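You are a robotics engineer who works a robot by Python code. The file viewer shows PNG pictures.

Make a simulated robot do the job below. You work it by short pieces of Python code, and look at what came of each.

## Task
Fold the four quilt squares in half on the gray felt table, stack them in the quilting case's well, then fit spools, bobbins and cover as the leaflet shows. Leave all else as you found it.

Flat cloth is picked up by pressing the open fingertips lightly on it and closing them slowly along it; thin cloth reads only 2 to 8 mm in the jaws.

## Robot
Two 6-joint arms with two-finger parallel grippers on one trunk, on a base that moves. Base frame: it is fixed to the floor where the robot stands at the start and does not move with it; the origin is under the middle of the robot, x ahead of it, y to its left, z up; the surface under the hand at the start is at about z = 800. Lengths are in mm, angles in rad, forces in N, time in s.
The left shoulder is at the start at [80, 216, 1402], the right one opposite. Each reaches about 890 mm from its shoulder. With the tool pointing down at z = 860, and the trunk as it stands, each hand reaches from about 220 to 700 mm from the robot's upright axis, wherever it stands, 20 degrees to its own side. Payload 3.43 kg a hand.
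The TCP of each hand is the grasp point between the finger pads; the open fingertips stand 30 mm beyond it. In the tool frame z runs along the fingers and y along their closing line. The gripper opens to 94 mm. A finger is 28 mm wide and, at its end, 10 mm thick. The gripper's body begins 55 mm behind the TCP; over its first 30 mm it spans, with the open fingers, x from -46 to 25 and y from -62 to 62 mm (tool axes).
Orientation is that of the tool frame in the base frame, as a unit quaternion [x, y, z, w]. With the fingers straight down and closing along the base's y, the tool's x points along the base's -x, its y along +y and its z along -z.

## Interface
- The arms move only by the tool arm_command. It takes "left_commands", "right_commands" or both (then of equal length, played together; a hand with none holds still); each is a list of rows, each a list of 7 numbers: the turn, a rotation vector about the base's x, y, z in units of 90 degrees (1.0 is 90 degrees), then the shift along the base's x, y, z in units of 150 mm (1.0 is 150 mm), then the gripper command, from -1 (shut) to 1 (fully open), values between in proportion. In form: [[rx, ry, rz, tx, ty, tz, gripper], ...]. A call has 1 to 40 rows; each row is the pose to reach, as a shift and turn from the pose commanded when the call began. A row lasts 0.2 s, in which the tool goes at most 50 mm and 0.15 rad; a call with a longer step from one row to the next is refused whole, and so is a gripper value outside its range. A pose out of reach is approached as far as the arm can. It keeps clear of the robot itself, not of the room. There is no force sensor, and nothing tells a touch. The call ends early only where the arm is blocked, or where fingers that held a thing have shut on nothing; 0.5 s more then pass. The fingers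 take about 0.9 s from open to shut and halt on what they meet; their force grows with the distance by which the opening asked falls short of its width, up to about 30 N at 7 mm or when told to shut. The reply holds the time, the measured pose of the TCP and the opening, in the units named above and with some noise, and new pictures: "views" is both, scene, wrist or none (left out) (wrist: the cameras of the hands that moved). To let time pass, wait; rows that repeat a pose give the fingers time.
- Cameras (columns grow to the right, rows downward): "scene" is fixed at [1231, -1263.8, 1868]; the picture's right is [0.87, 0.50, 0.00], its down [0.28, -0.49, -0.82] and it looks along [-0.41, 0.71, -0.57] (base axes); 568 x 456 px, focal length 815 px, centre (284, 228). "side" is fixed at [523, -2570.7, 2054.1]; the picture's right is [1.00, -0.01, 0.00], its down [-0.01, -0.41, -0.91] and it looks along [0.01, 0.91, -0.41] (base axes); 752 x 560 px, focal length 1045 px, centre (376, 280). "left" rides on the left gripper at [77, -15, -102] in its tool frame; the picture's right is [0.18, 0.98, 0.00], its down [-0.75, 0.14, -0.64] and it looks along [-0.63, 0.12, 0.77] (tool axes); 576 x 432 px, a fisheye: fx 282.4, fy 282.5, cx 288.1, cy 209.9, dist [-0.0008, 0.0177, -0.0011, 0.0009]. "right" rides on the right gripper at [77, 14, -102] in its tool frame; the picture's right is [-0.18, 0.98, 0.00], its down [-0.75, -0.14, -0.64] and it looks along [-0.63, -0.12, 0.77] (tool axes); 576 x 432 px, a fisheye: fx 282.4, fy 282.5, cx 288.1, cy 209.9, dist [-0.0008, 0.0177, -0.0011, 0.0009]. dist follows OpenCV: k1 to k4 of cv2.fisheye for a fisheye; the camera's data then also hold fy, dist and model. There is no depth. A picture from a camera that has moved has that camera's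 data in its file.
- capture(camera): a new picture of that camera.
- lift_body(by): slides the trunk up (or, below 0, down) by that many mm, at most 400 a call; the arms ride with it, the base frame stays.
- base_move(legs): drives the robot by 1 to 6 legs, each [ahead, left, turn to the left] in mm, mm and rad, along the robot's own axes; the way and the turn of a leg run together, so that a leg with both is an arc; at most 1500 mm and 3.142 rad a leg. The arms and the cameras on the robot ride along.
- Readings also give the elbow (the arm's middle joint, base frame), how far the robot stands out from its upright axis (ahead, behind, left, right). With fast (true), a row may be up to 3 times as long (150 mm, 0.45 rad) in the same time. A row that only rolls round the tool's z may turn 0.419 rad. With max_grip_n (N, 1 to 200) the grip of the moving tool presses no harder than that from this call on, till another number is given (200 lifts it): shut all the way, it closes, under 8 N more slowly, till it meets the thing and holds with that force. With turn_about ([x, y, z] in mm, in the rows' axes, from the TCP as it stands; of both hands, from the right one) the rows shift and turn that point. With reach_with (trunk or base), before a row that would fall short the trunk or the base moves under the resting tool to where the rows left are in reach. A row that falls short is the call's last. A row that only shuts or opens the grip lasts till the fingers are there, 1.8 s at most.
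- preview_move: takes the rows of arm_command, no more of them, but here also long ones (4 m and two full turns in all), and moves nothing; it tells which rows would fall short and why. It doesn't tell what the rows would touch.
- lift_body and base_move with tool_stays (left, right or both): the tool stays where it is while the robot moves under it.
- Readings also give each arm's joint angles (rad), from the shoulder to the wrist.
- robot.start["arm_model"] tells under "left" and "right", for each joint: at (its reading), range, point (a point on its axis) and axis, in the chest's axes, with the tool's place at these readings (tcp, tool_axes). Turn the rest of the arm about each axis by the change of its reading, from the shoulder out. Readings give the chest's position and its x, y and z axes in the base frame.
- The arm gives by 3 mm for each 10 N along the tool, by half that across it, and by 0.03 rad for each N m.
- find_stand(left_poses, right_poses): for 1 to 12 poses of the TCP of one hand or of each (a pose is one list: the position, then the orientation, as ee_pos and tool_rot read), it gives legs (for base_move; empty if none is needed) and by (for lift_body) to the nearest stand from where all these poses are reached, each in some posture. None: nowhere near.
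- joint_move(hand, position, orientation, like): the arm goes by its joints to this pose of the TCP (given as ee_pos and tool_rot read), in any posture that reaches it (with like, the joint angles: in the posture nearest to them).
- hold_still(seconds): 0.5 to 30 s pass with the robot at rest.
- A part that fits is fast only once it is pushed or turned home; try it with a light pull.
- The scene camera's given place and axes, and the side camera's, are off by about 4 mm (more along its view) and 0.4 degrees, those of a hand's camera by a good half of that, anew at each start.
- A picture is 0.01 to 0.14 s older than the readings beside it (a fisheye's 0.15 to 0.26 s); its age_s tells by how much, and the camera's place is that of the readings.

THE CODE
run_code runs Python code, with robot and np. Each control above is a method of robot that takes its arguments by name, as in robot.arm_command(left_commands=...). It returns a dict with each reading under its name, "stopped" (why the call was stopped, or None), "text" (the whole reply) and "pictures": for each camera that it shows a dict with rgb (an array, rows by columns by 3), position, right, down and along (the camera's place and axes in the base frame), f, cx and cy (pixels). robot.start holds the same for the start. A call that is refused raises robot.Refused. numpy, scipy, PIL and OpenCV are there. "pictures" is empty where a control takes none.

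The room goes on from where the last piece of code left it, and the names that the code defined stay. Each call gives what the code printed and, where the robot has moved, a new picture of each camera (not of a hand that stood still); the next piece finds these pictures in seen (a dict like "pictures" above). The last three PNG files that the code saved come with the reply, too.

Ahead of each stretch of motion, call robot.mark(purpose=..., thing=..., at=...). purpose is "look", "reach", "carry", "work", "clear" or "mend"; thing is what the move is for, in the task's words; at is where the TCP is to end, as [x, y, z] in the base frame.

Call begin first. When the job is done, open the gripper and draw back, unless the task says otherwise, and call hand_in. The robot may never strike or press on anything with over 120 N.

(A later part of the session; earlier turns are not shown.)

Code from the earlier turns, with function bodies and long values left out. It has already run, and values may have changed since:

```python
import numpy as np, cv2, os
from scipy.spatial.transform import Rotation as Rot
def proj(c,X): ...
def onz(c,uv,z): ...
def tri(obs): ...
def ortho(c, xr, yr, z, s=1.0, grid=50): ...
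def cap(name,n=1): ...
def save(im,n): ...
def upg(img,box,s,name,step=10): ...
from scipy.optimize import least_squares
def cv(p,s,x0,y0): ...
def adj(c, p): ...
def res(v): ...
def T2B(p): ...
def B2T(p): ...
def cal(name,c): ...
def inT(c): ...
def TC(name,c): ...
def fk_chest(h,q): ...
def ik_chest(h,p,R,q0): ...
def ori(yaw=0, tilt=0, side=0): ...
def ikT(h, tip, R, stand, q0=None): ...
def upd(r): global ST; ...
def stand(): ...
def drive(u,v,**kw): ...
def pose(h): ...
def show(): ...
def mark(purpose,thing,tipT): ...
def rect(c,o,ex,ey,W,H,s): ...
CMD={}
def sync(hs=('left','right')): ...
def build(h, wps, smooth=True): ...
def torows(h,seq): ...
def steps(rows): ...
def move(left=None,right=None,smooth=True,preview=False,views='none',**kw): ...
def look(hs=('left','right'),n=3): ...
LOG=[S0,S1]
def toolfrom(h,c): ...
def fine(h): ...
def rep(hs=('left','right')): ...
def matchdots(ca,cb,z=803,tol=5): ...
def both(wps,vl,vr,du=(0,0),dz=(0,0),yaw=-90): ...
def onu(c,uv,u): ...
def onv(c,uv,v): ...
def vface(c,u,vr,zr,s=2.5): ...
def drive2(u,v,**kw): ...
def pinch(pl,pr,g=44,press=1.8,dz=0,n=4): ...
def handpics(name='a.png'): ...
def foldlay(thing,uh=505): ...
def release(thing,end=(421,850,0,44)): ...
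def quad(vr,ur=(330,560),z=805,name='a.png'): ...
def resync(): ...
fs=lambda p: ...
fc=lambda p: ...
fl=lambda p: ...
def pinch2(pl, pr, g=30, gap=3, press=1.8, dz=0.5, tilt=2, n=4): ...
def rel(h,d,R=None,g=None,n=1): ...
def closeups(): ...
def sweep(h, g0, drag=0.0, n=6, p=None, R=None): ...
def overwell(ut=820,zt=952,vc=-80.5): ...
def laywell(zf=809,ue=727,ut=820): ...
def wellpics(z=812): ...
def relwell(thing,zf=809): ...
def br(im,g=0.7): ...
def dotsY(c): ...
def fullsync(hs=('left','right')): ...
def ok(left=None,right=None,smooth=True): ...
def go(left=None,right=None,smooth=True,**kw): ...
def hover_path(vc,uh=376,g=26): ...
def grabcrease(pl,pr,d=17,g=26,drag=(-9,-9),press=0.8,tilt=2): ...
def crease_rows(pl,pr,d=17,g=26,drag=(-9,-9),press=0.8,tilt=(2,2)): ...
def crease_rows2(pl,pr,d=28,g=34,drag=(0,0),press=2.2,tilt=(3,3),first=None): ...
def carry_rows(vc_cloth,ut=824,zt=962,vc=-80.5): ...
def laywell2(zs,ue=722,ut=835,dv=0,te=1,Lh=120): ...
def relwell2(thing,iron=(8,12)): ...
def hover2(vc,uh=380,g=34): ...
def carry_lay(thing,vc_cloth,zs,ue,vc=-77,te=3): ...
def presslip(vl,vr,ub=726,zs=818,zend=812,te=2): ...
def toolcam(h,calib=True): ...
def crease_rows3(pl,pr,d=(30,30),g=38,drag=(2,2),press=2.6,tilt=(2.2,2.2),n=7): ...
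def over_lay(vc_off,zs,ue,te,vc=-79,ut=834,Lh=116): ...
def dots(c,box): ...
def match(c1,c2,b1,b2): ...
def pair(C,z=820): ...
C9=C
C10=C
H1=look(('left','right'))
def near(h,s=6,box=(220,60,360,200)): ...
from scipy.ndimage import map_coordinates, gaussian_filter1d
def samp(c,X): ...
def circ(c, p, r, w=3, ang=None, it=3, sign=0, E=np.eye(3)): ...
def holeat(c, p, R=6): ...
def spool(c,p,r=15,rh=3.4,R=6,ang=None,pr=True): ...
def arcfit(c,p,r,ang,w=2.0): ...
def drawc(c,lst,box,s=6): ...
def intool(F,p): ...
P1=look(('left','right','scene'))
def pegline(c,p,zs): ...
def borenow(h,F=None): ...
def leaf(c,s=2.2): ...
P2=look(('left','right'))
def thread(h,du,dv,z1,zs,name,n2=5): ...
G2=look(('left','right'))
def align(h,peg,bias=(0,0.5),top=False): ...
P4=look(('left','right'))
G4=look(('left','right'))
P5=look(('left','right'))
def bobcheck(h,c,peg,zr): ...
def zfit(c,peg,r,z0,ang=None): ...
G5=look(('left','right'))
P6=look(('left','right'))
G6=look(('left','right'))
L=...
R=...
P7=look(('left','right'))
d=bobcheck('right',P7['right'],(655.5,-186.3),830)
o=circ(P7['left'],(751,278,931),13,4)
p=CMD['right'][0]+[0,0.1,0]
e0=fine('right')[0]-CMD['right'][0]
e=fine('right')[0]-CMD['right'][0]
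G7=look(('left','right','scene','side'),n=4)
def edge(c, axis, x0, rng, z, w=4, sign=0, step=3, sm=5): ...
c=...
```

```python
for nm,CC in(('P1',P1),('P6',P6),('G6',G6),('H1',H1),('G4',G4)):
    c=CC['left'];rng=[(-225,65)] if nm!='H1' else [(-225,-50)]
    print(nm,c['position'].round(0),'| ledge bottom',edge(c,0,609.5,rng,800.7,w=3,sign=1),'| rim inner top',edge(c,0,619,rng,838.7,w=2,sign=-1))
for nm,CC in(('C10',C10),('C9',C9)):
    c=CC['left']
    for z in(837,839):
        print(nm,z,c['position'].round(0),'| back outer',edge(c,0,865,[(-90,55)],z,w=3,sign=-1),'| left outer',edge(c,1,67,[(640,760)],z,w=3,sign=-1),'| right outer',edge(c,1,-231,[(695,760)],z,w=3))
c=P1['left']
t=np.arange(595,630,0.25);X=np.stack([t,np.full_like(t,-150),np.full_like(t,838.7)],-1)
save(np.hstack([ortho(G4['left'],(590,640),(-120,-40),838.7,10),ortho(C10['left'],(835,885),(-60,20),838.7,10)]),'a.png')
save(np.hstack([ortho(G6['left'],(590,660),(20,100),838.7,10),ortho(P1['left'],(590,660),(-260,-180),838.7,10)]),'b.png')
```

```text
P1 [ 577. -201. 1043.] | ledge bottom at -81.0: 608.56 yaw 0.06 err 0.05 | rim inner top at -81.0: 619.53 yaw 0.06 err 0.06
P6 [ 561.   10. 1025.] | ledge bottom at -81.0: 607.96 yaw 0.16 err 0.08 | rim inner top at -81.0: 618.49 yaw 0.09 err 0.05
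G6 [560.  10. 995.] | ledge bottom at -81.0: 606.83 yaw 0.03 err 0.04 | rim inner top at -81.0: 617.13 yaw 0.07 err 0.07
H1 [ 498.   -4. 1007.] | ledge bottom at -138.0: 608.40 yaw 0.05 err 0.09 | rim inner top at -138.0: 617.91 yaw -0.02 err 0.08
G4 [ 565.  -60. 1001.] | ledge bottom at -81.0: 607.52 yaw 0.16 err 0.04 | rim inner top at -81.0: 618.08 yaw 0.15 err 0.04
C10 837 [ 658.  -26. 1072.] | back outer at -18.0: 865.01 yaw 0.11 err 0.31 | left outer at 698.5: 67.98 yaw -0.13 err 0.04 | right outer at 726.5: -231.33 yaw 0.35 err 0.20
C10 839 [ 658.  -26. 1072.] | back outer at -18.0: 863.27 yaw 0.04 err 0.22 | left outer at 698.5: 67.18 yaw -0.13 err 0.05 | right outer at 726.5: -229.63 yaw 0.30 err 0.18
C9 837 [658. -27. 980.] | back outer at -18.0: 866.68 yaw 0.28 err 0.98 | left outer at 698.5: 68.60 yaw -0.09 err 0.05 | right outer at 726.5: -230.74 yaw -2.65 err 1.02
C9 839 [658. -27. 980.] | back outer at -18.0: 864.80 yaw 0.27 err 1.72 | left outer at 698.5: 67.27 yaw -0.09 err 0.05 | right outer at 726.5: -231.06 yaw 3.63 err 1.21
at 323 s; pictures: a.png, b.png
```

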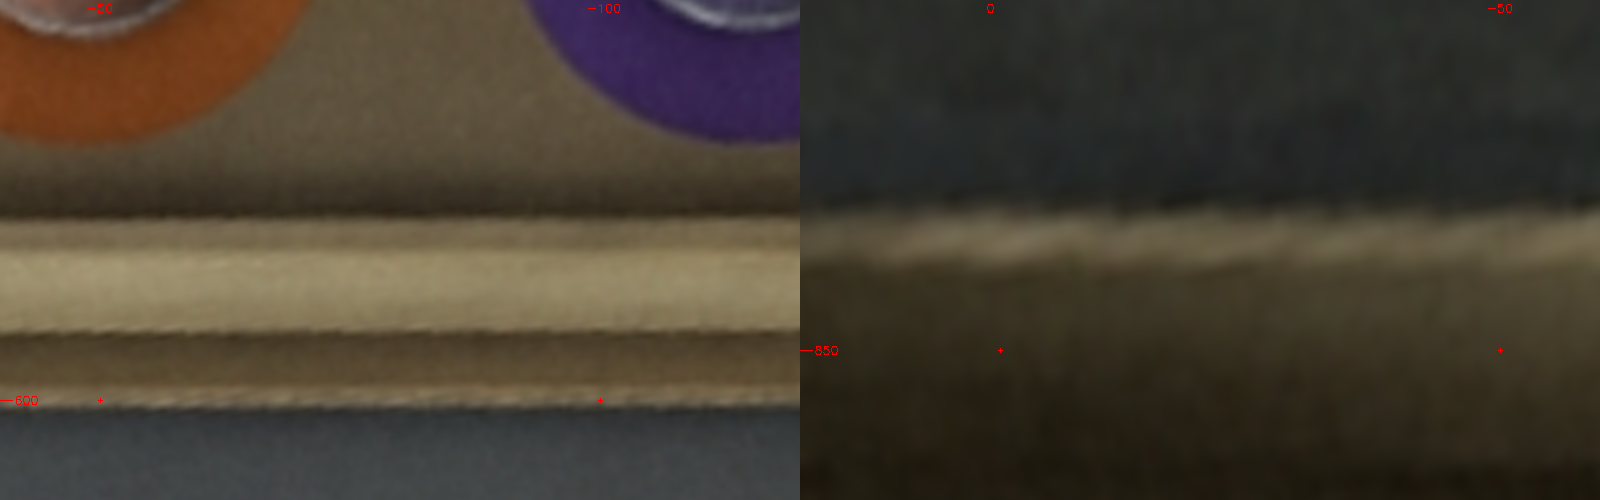

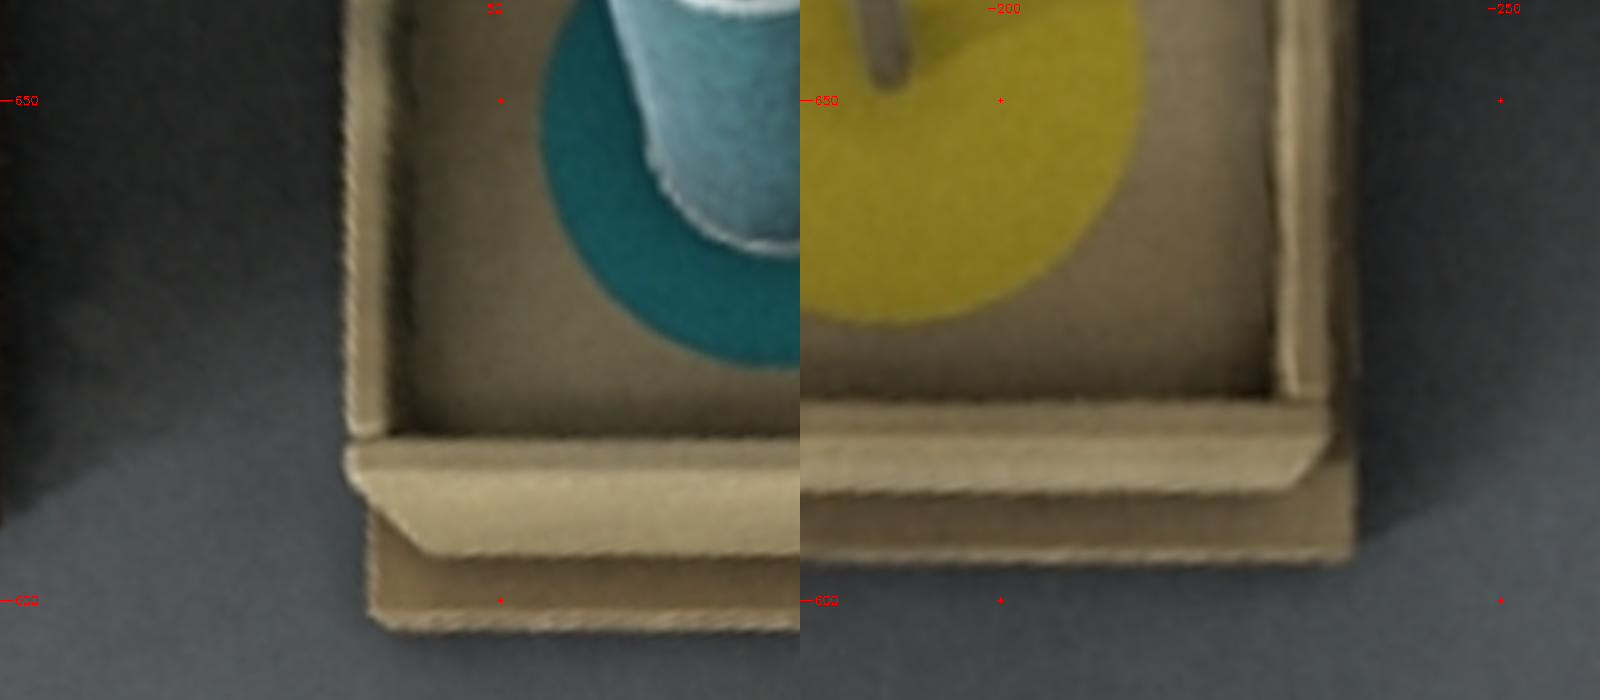

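```python
mark('clear','yellow bobbin',(655,-185.5,905))
go(right=[(None,None,34,1)])
mark('reach','cover (by its knob)',(754.8,282,902))
R=[((653,-186,903),None,36,2),((612,-200,908),ori(0,6),60,3),((555,-228,893),ori(0,13),80,3),((540,-235,888),ori(0,15),88,2)]
L=[((753.5,282,935),None,46,3),((754.8,282.2,902.5),None,42,5),((754.8,282.2,902.5),None,40,2)]
go(L,R);rep()
K0=look(('left','right'))
go([(None,None,0,1)],max_grip_n=200);rep(('left',))
K1=look(('left','right','scene'),n=4);FK=fine('left')
for nm,CC in(('open',K0),('shut',K1)):
    c=CC['left'];z=897
    print(nm,'| right',edge(c,1,122.2,[(700,800)],z,w=5),'| left',edge(c,1,437,[(660,800)],z,w=5))
save(np.hstack([LOG[-1]['left']['rgb'],LOG[-1]['right']['rgb']]),'a.png');save(ortho(K1['right'],(590,890),(-260,100),860,3),'b.png')
```

```text
right cmd [ 655.5 -185.5  872.8] meas-cmd [-0.4  1.4 -0.2] rot err [ 0.25  0.07 -0.1 ] open 33.8
left cmd [754.8 282.2 902.5] meas-cmd [-1.2  0.9 -0.6] rot err [ 0.11 -0.06 -0.21] open 39.0
right cmd [ 540. -235.  888.] meas-cmd [-0.1  1.   0.6] rot err [0.59 0.01 0.06] open 87.8
left fine [754.4 282.5 902. ] fine-cmd [-0.4  0.3 -0.5] rot [-0.   -0.01 -0.03] read-fine [-0.8  0.6 -0.1] open 39.0
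right fine [ 539.2 -234.4  887.9] fine-cmd [-0.8  0.6 -0.1] rot [0.5  0.02 0.04] read-fine [0.7 0.4 0.8] open 87.8
left cmd [754.8 282.2 902.5] meas-cmd [-0.9  0.7 -1. ] rot err [ 0.11 -0.06 -0.21] open 29.2
left fine [754.8 282.3 901.6] fine-cmd [-0.   0.1 -0.9] rot [-0.01  0.01 -0.05] read-fine [-0.8  0.6 -0.1] open 29.2
open | right at 749.5: 122.57 yaw -0.36 err 0.22 | left at 729.0: 437.12 yaw -0.40 err 0.11
shut | right at 749.5: 123.06 yaw -0.36 err 0.27 | left at 729.0: 438.15 yaw -0.37 err 0.10
at 328 s; pictures: scene, right, left, side, a.png, b.png
```

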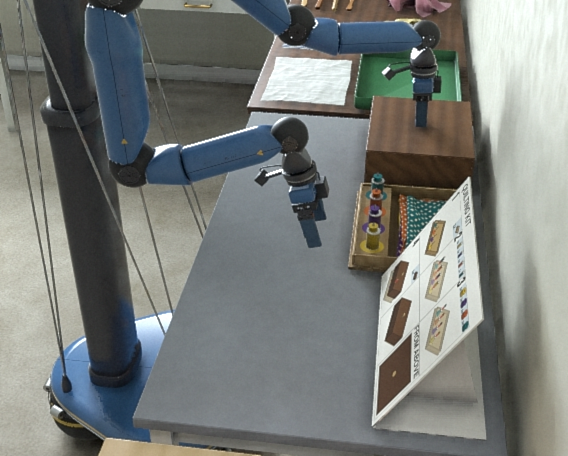

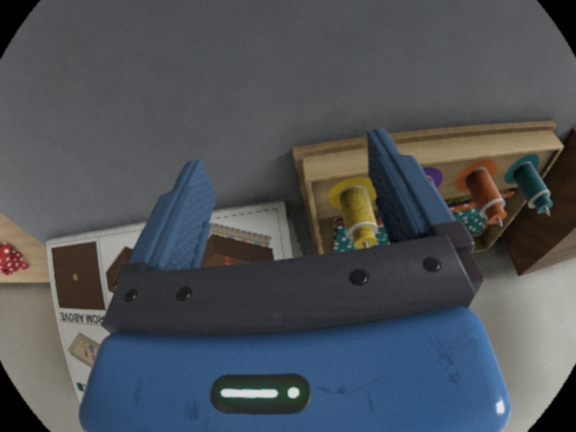

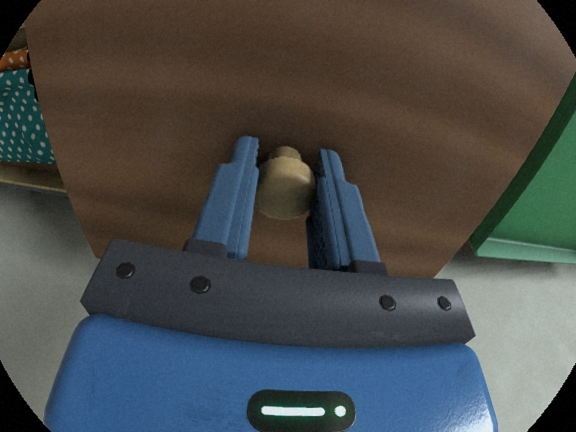

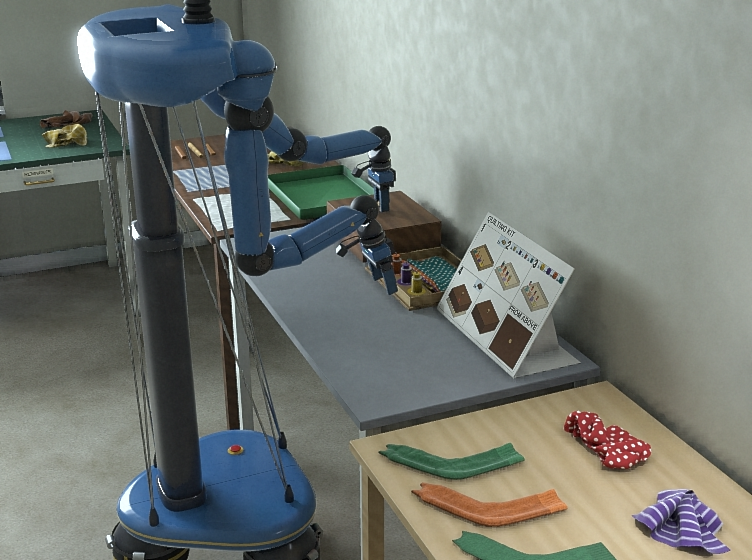

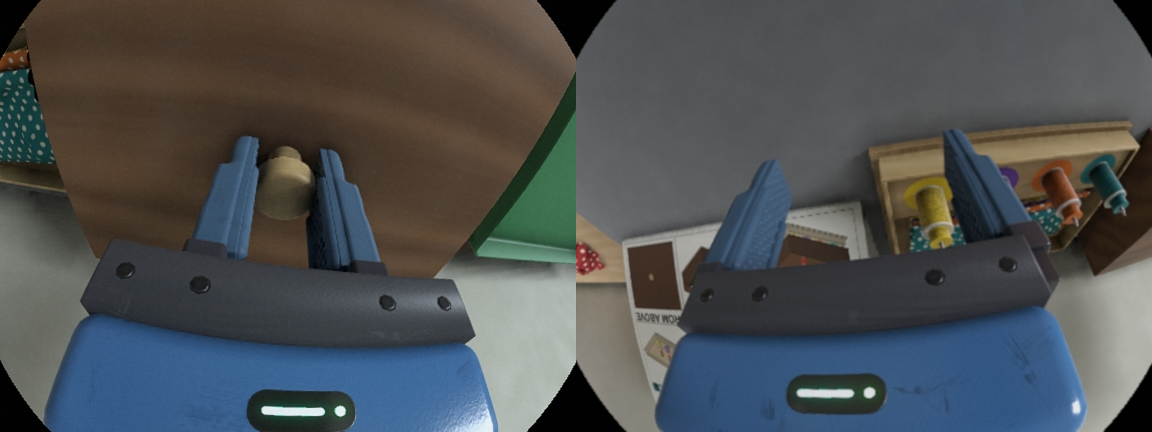

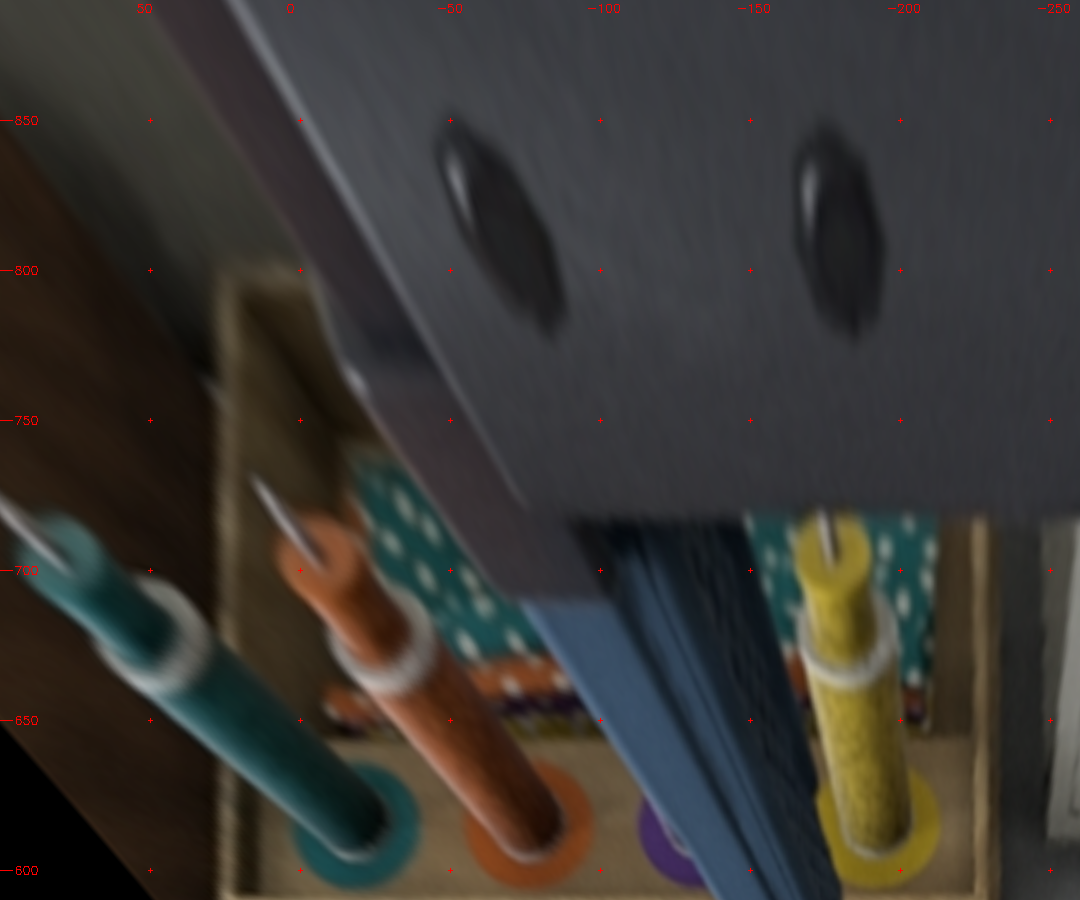

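```python
C=look(('scene','side'),n=5)
a=upg(LOG[-1]['scene']['rgb'],(340,165,460,275),7,None,step=50);b=upg(LOG[-1]['side']['rgb'],(355,225,475,335),7,None,step=50)
save(np.hstack([a,b]),'a.png')
for nm,cc,peg in(('yellow',K1['right'],(655.6,-185.5)),('orange',K1['right'],(655.3,-45.7)),('teal',K1['right'],(655.1,24.3)),('purple',G7['right'],(655.5,-115.6)),('orange',G7['right'],(655.3,-45.7)),('teal',P7['right'],(655.1,24.3))):
    try: print(nm,zfit(cc,np.array(peg),10.4,885))
    except Exception as e: print(nm,e)
save(upg(K1['right']['rgb'],(285,110,576,270),5,None,step=50),'b.png')
```

```text
yellow (array([ 655.5, -185.1,  885. ]), np.float64(10.88), np.float64(0.31))
orange (array([654.6, -44.8, 885. ]), np.float64(10.87), np.float64(0.29))
teal (array([654.3,  25.1, 885. ]), np.float64(10.98), np.float64(0.27))
purple (array([ 655.1, -115.1,  882.9]), np.float64(10.42), np.float64(0.1))
orange (array([654.9, -45.4, 883.2]), np.float64(10.51), np.float64(0.15))
teal (array([654.5,  24.5, 885.5]), np.float64(10.58), np.float64(0.15))
at 328 s; pictures: a.png, b.png
```

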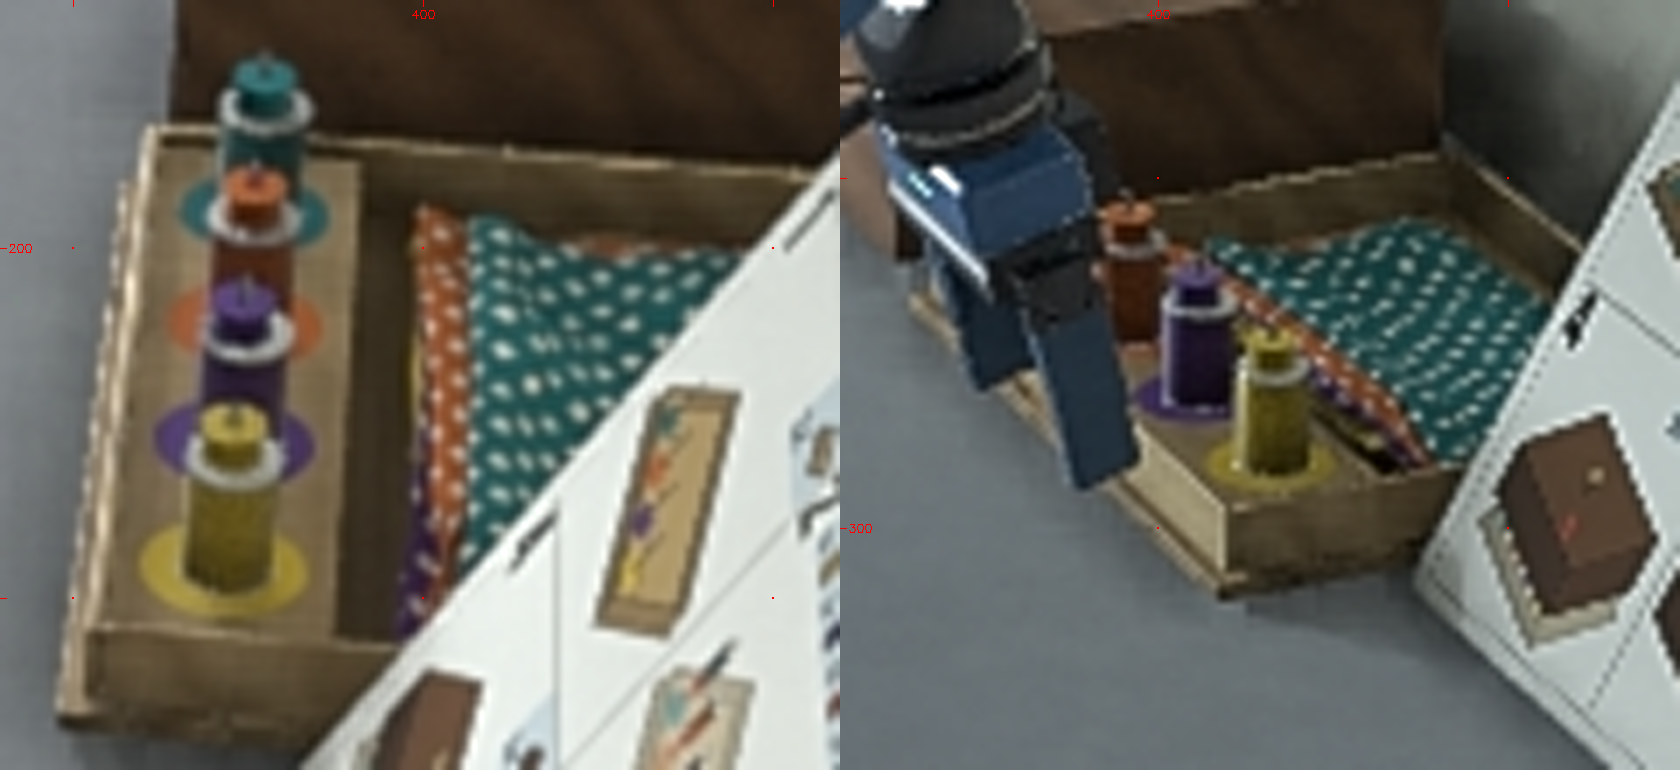

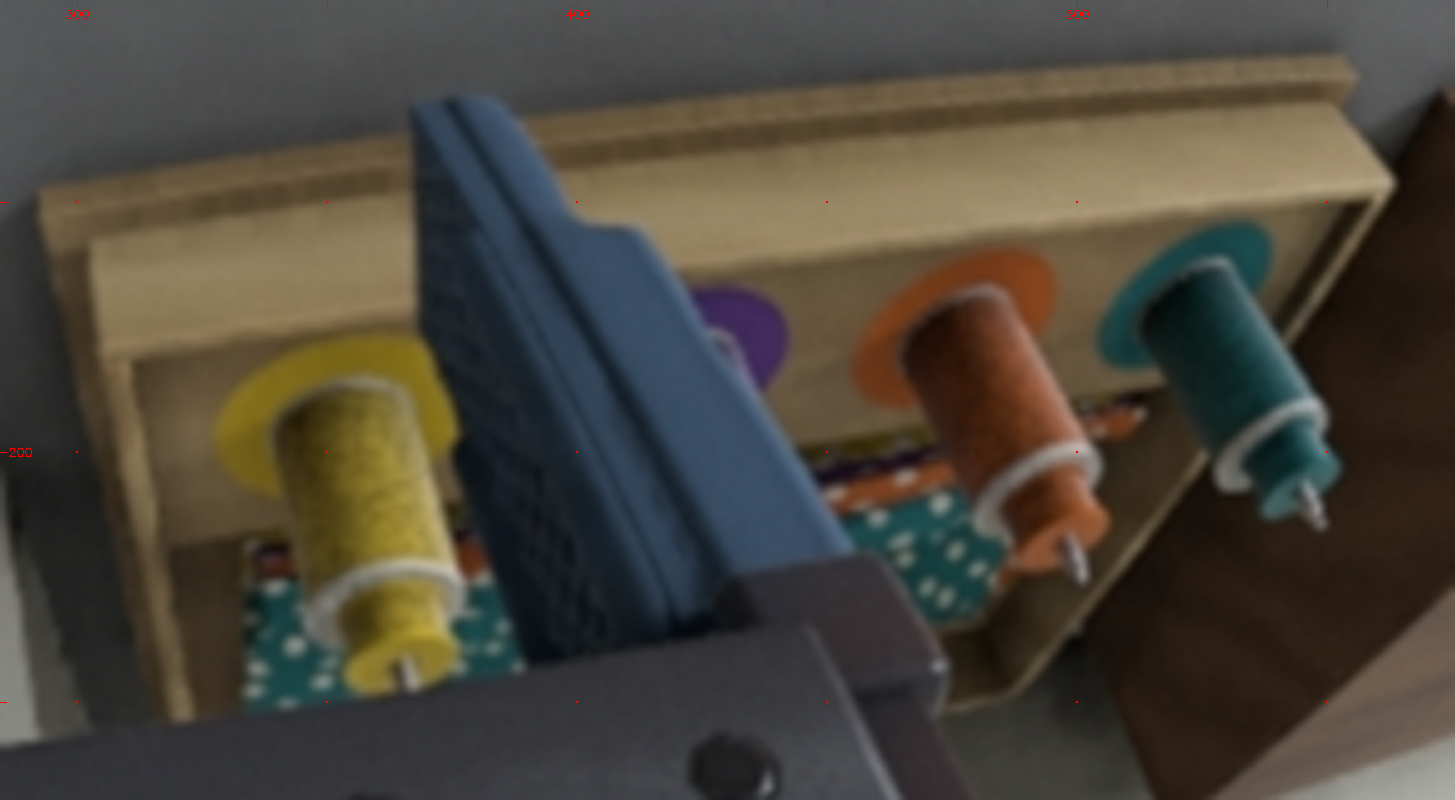

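```python
mark('carry','cover',(741,-80.3,910))
go([((754.8,282.2,915),None,0,2),((753,280,975),None,0,4),((750,262,1022),ori(0.2,3),0,4)]);rep(('left',))
K2=look(('left','right','scene','side'),n=4);F=fine('left')
def incam(c,F,F0):
    # camera as it would stand with the tool back at pose F0
    Rr=F0[1]@F[1].T;d=dict(c);d['position']=F0[0]+Rr@(c['position']-F[0])
    for k in('right','down','along'): d[k]=Rr@c[k]
    return d
c=incam(K2['left'],F,FK);z=897
print('| right',edge(c,1,123,[(700,800)],z,w=7),'| left',edge(c,1,438,[(660,800)],z,w=7))
save(np.hstack([K1['left']['rgb'],K2['left']['rgb']]),'a.png')
def box(c,cen,yaw,z0,z1,col=(255,0,0),sz=(262.4,314.7),bx=None,s=4):
    im=upg(c['rgb'],bx,s,None,step=1000).copy();Rz=Rot.from_rotvec([0,0,np.radians(yaw)]).as_matrix()
    for z in(z0,z1):
        for a in(-1,1):
            for b in(-1,1):
                X=np.r_[cen,z]+Rz@np.array([a*sz[0]/2,b*sz[1]/2,0]);x,y=proj(c,X)
                cv2.drawMarker(im,(int((x-bx[0]+.5)*s),int((y-bx[1]+.5)*s)),col,cv2.MARKER_CROSS,9,1)
    return im
dd=F[0]-FK[0]
save(np.hstack([box(K2['scene'],np.array([753.4,280.3])+dd[:2]-[2,-1],-0.2,799+dd[2],895+dd[2],bx=(340,30,500,200)),box(K2['side'],np.array([753.4,280.3])+dd[:2]-[2,-1],-0.2,799+dd[2],895+dd[2],bx=(310,120,470,290))]),'b.png')
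```

```text
left cmd [ 750.  262. 1022.] meas-cmd [-0.7  0.1 -0.4] rot err [ 0.11 -0.06  0.06] open 29.2
left fine [ 750.2  261.6 1021.8] fine-cmd [ 0.2 -0.4 -0.2] rot [0.02 0.1  0.25] read-fine [-0.9  0.6 -0.1] open 29.2
| right at 749.5: 122.89 yaw -0.32 err 0.16 | left at 729.0: 437.31 yaw -0.22 err 0.06
at 331 s; pictures: scene, left, side, a.png, b.png
```

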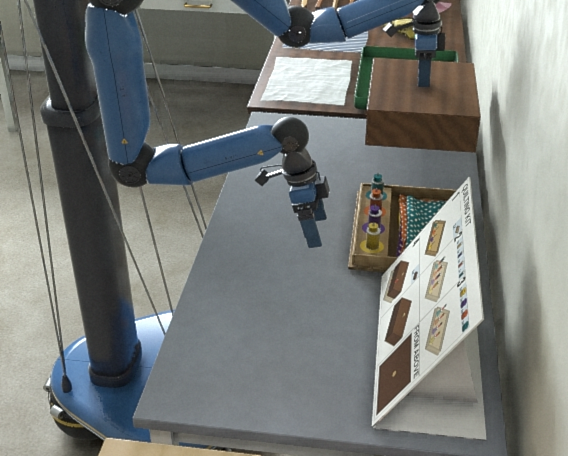

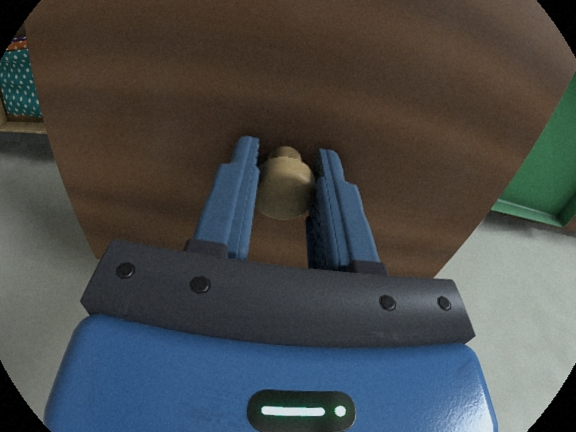

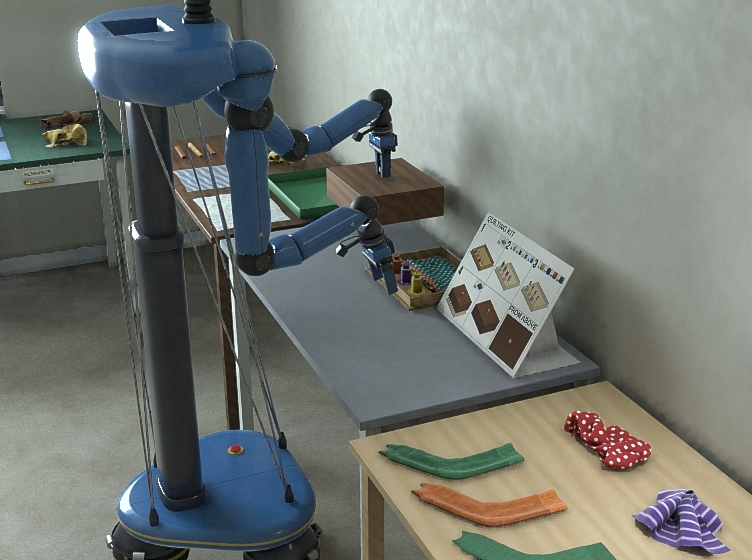

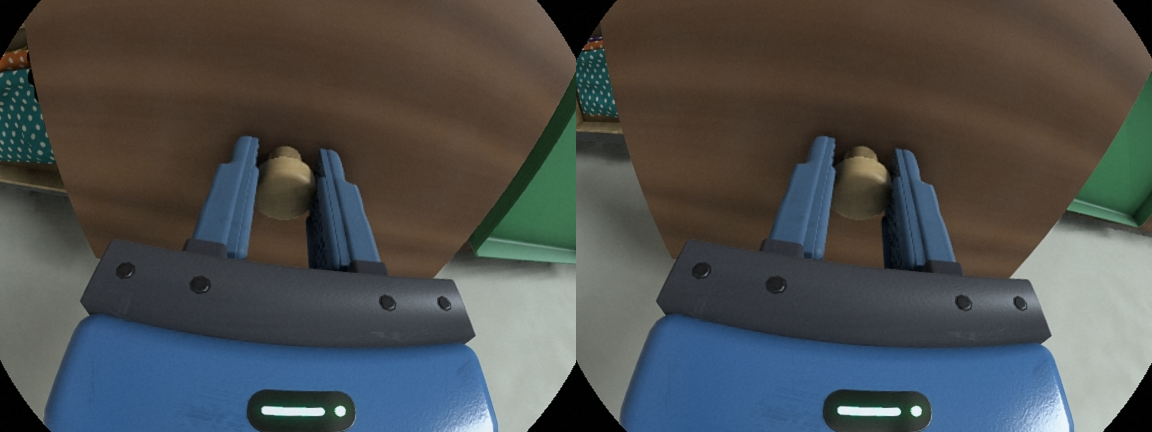

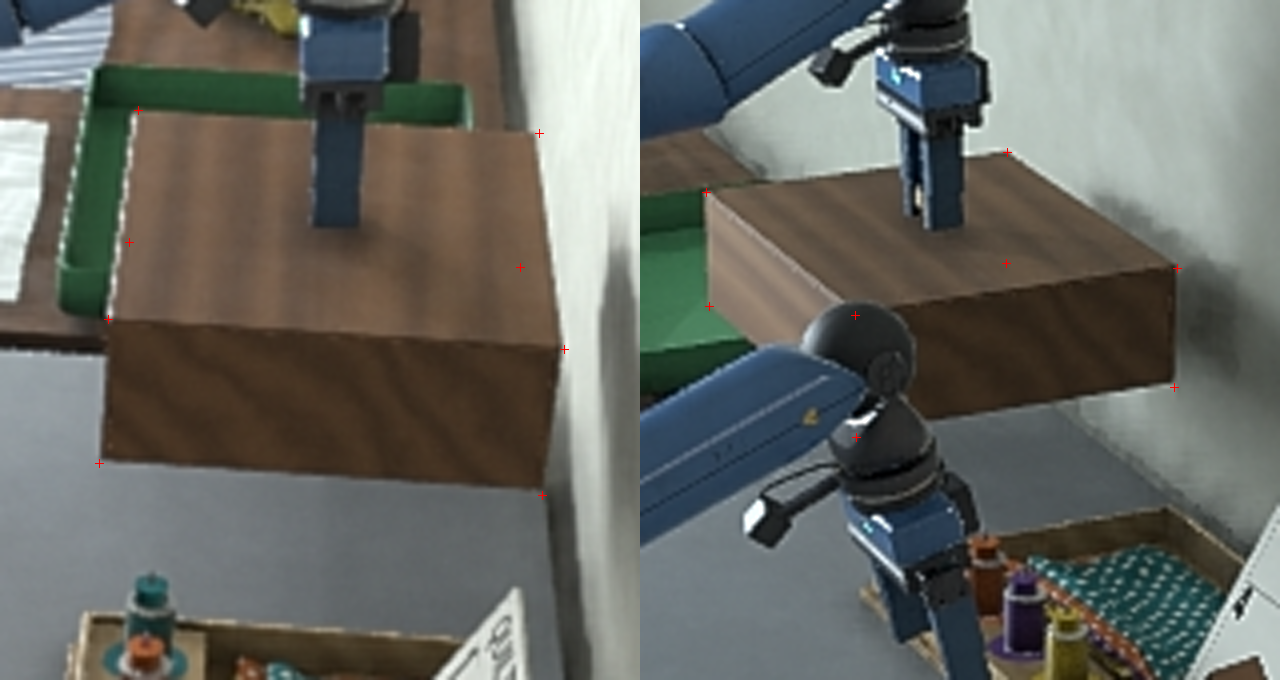

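```python
go([((745,150,1024),ori(0.3,3),0,4),((741.5,-30,1022),None,0,6),((741,-78,1012),ori(0.35,3),0,4),((741,-80.2,975),None,0,3),((741,-80.2,950),None,0,3),(None,None,0,2)]);rep(('left',))
K3=look(('left','right','scene','side'),n=4);F=fine('left')
c=K3['left'];z=897+F[0][2]-FK[0][2]
print('| right',edge(c,1,-239.5,[(690,790)],z,w=7),'| left',edge(c,1,75,[(650,790)],z,w=7))
zb=800+F[0][2]-FK[0][2];print(zb)
def face(c,u,vr,zr,s=4):
    V,Z=np.meshgrid(np.arange(vr[1],vr[0],-1/s),np.arange(zr[1],zr[0],-1/s));uv=proj(c,np.stack([np.full_like(V,u),V,Z],-1)).astype(np.float32)
    im=np.ascontiguousarray(cv2.remap(c['rgb'],uv[...,0],uv[...,1],cv2.INTER_CUBIC))
    for v in range(int(np.ceil(vr[0]/20)*20),int(vr[1]),20):
        x=int((vr[1]-v)*s);cv2.line(im,(x,0),(x,8),(255,0,0),1);cv2.putText(im,str(v),(x-14,20),0,0.4,(255,0,0),1)
    for z in range(int(np.ceil(zr[0]/10)*10),int(zr[1]),10):
        y=int((zr[1]-z)*s);cv2.line(im,(0,y),(8,y),(255,0,0),1);cv2.putText(im,str(z),(10,y+4),0,0.4,(255,0,0),1)
    return im
save(face(K3['right'],608.6,(-270,110),(785,885),4.5),'a.png')
save(np.hstack([upg(LOG[-1]['scene']['rgb'],(335,190,435,290),8,None,step=20),upg(LOG[-1]['side']['rgb'],(360,230,460,330),8,None,step=20)]),'b.png')
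```

```text
left cmd [741.  -80.2 950. ] meas-cmd [-1.  -0.3  0. ] rot err [ 0.14  0.06 -0.2 ] open 29.2
left fine [740.8 -81.  950.1] fine-cmd [-0.2 -0.8  0.1] rot [0.03 0.09 0.07] read-fine [-0.8  0.5 -0. ] open 29.2
| right at 739.5: -240.37 yaw 0.13 err 0.10 | left at 719.0: 73.94 yaw 0.06 err 0.07
848.4776097517688
at 335 s; pictures: scene, left, side, a.png, b.png
```

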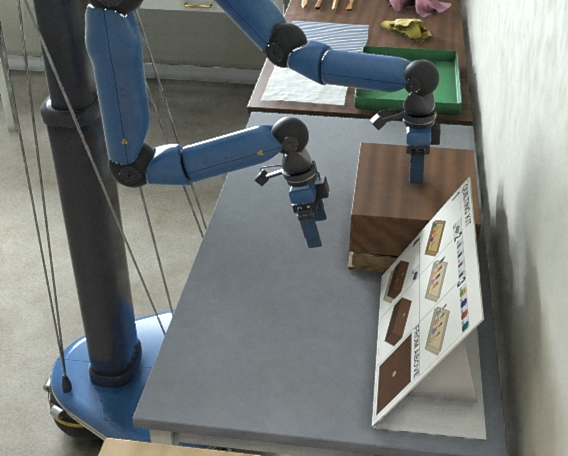

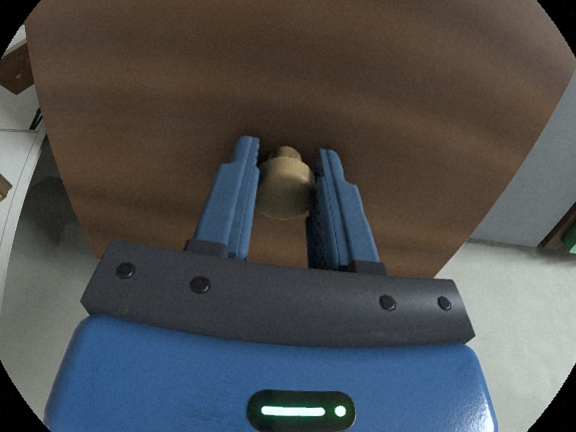

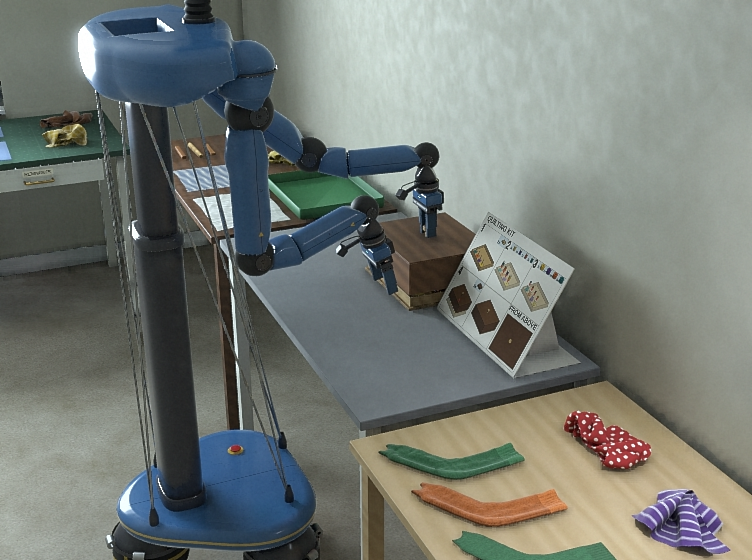

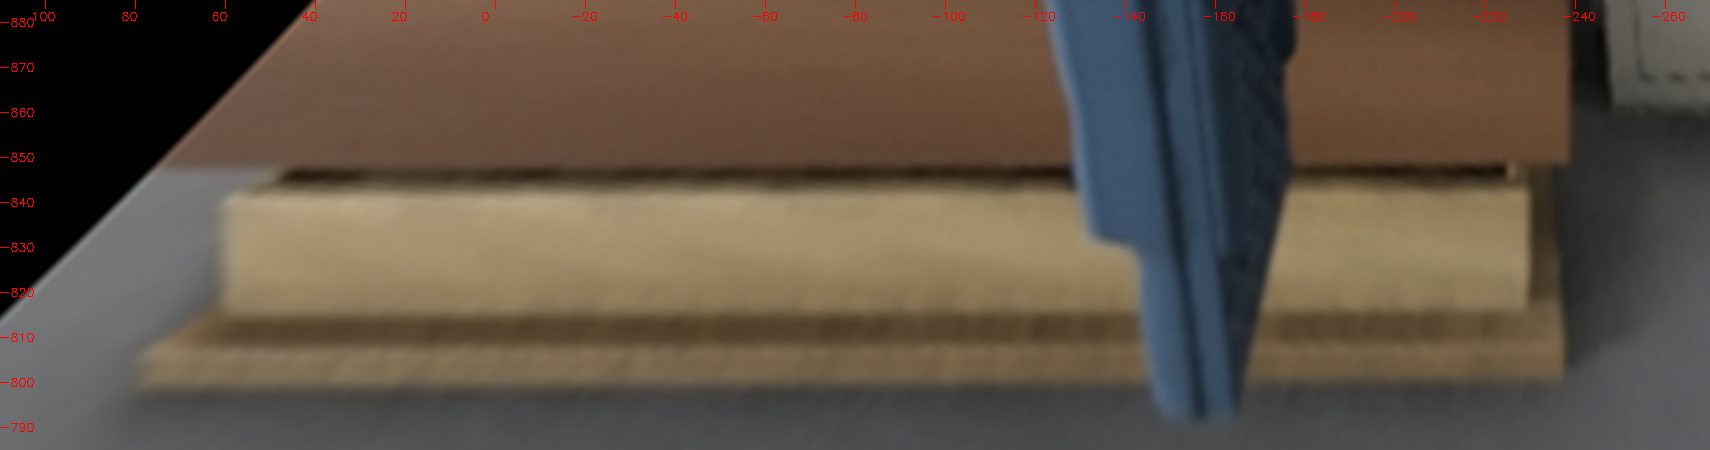

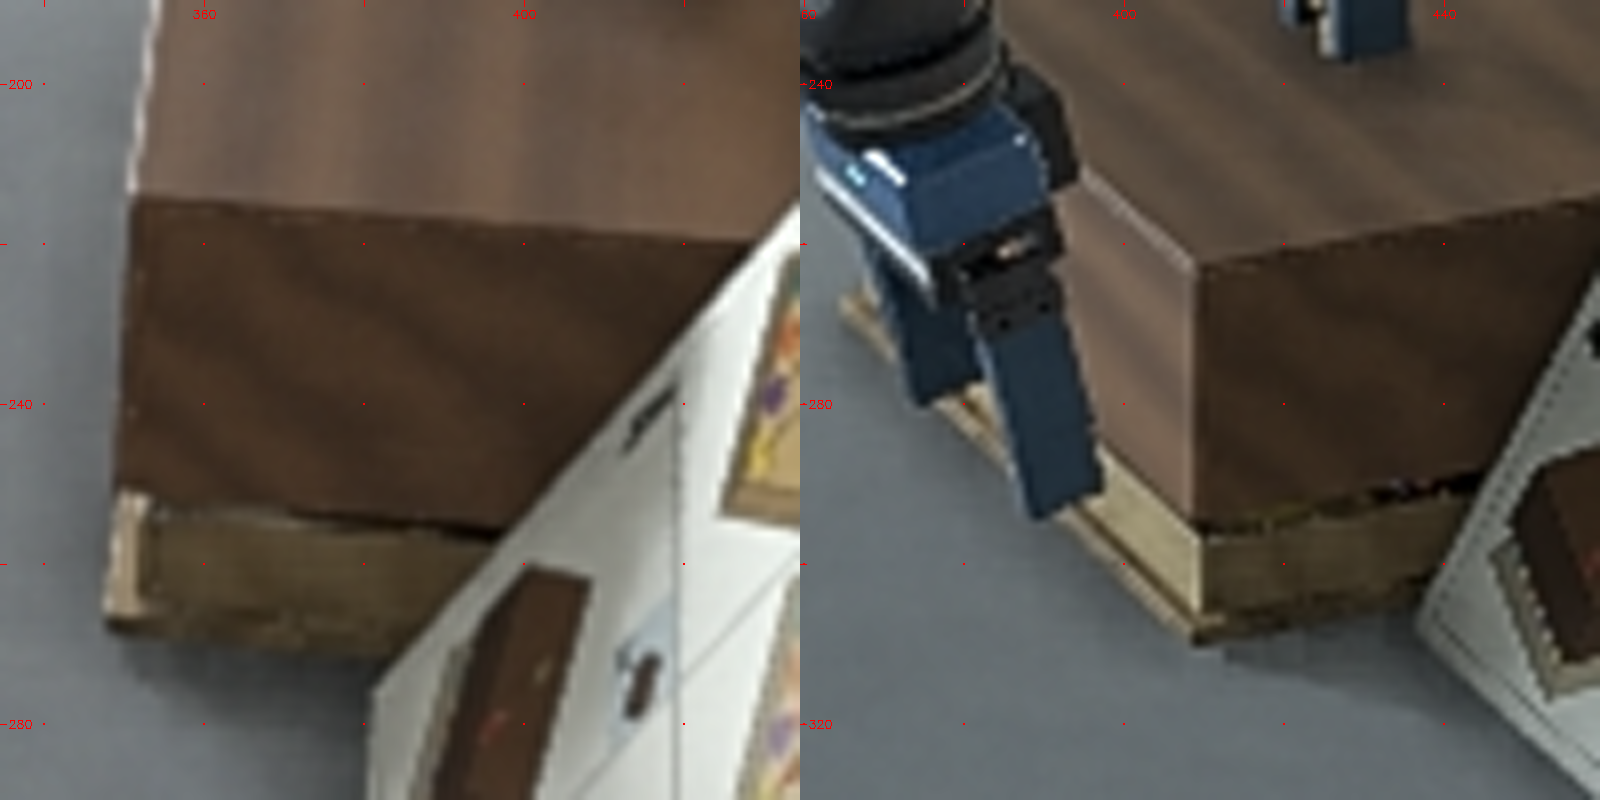

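```python
e0=fine('left')[0]-CMD['left'][0]
go([((741.1,-79.5,945),None,0,2),((741.1,-79.5,933),None,0,3)]);rep(('left',))
e=fine('left')[0]-CMD['left'][0];print((e-e0).round(1))
K4=look(('right',));a=face(K4['right'],608.6,(-270,110),(785,885),4.5)
if e[2]-e0[2]<1.0:
    go([((741.1,-79.5,915),None,0,3),((741.1,-79.5,907),None,0,3)]);rep(('left',))
K5=look(('left','right','scene','side'),n=4)
save(np.vstack([a,face(K5['right'],608.6,(-270,110),(785,885),4.5)]),'a.png')
save(np.hstack([upg(LOG[-1]['scene']['rgb'],(335,190,435,290),8,None,step=20),upg(LOG[-1]['side']['rgb'],(360,230,460,330),8,None,step=20)]),'b.png')
```

```text
left cmd [741.1 -79.5 933. ] meas-cmd [-1.2  0.1 -0.6] rot err [ 0.14  0.06 -0.2 ] open 29.2
left fine [740.7 -80.1 932.5] fine-cmd [-0.4 -0.6 -0.5] rot [0.03 0.13 0.08] read-fine [-0.7  0.6 -0.1] open 29.2
[-0.3  0.2 -0.6]
left cmd [741.1 -79.5 907. ] meas-cmd [-0.8 -0.3  2.5] rot err [ 0.12 -0.06 -0.2 ] open 29.2
left fine [741.1 -80.4 909.7] fine-cmd [-0.  -0.9  2.7] rot [0.02 0.03 0.09] read-fine [-0.8  0.6 -0.1] open 29.2
at 338 s; pictures: scene, left, side, a.png, b.png
```

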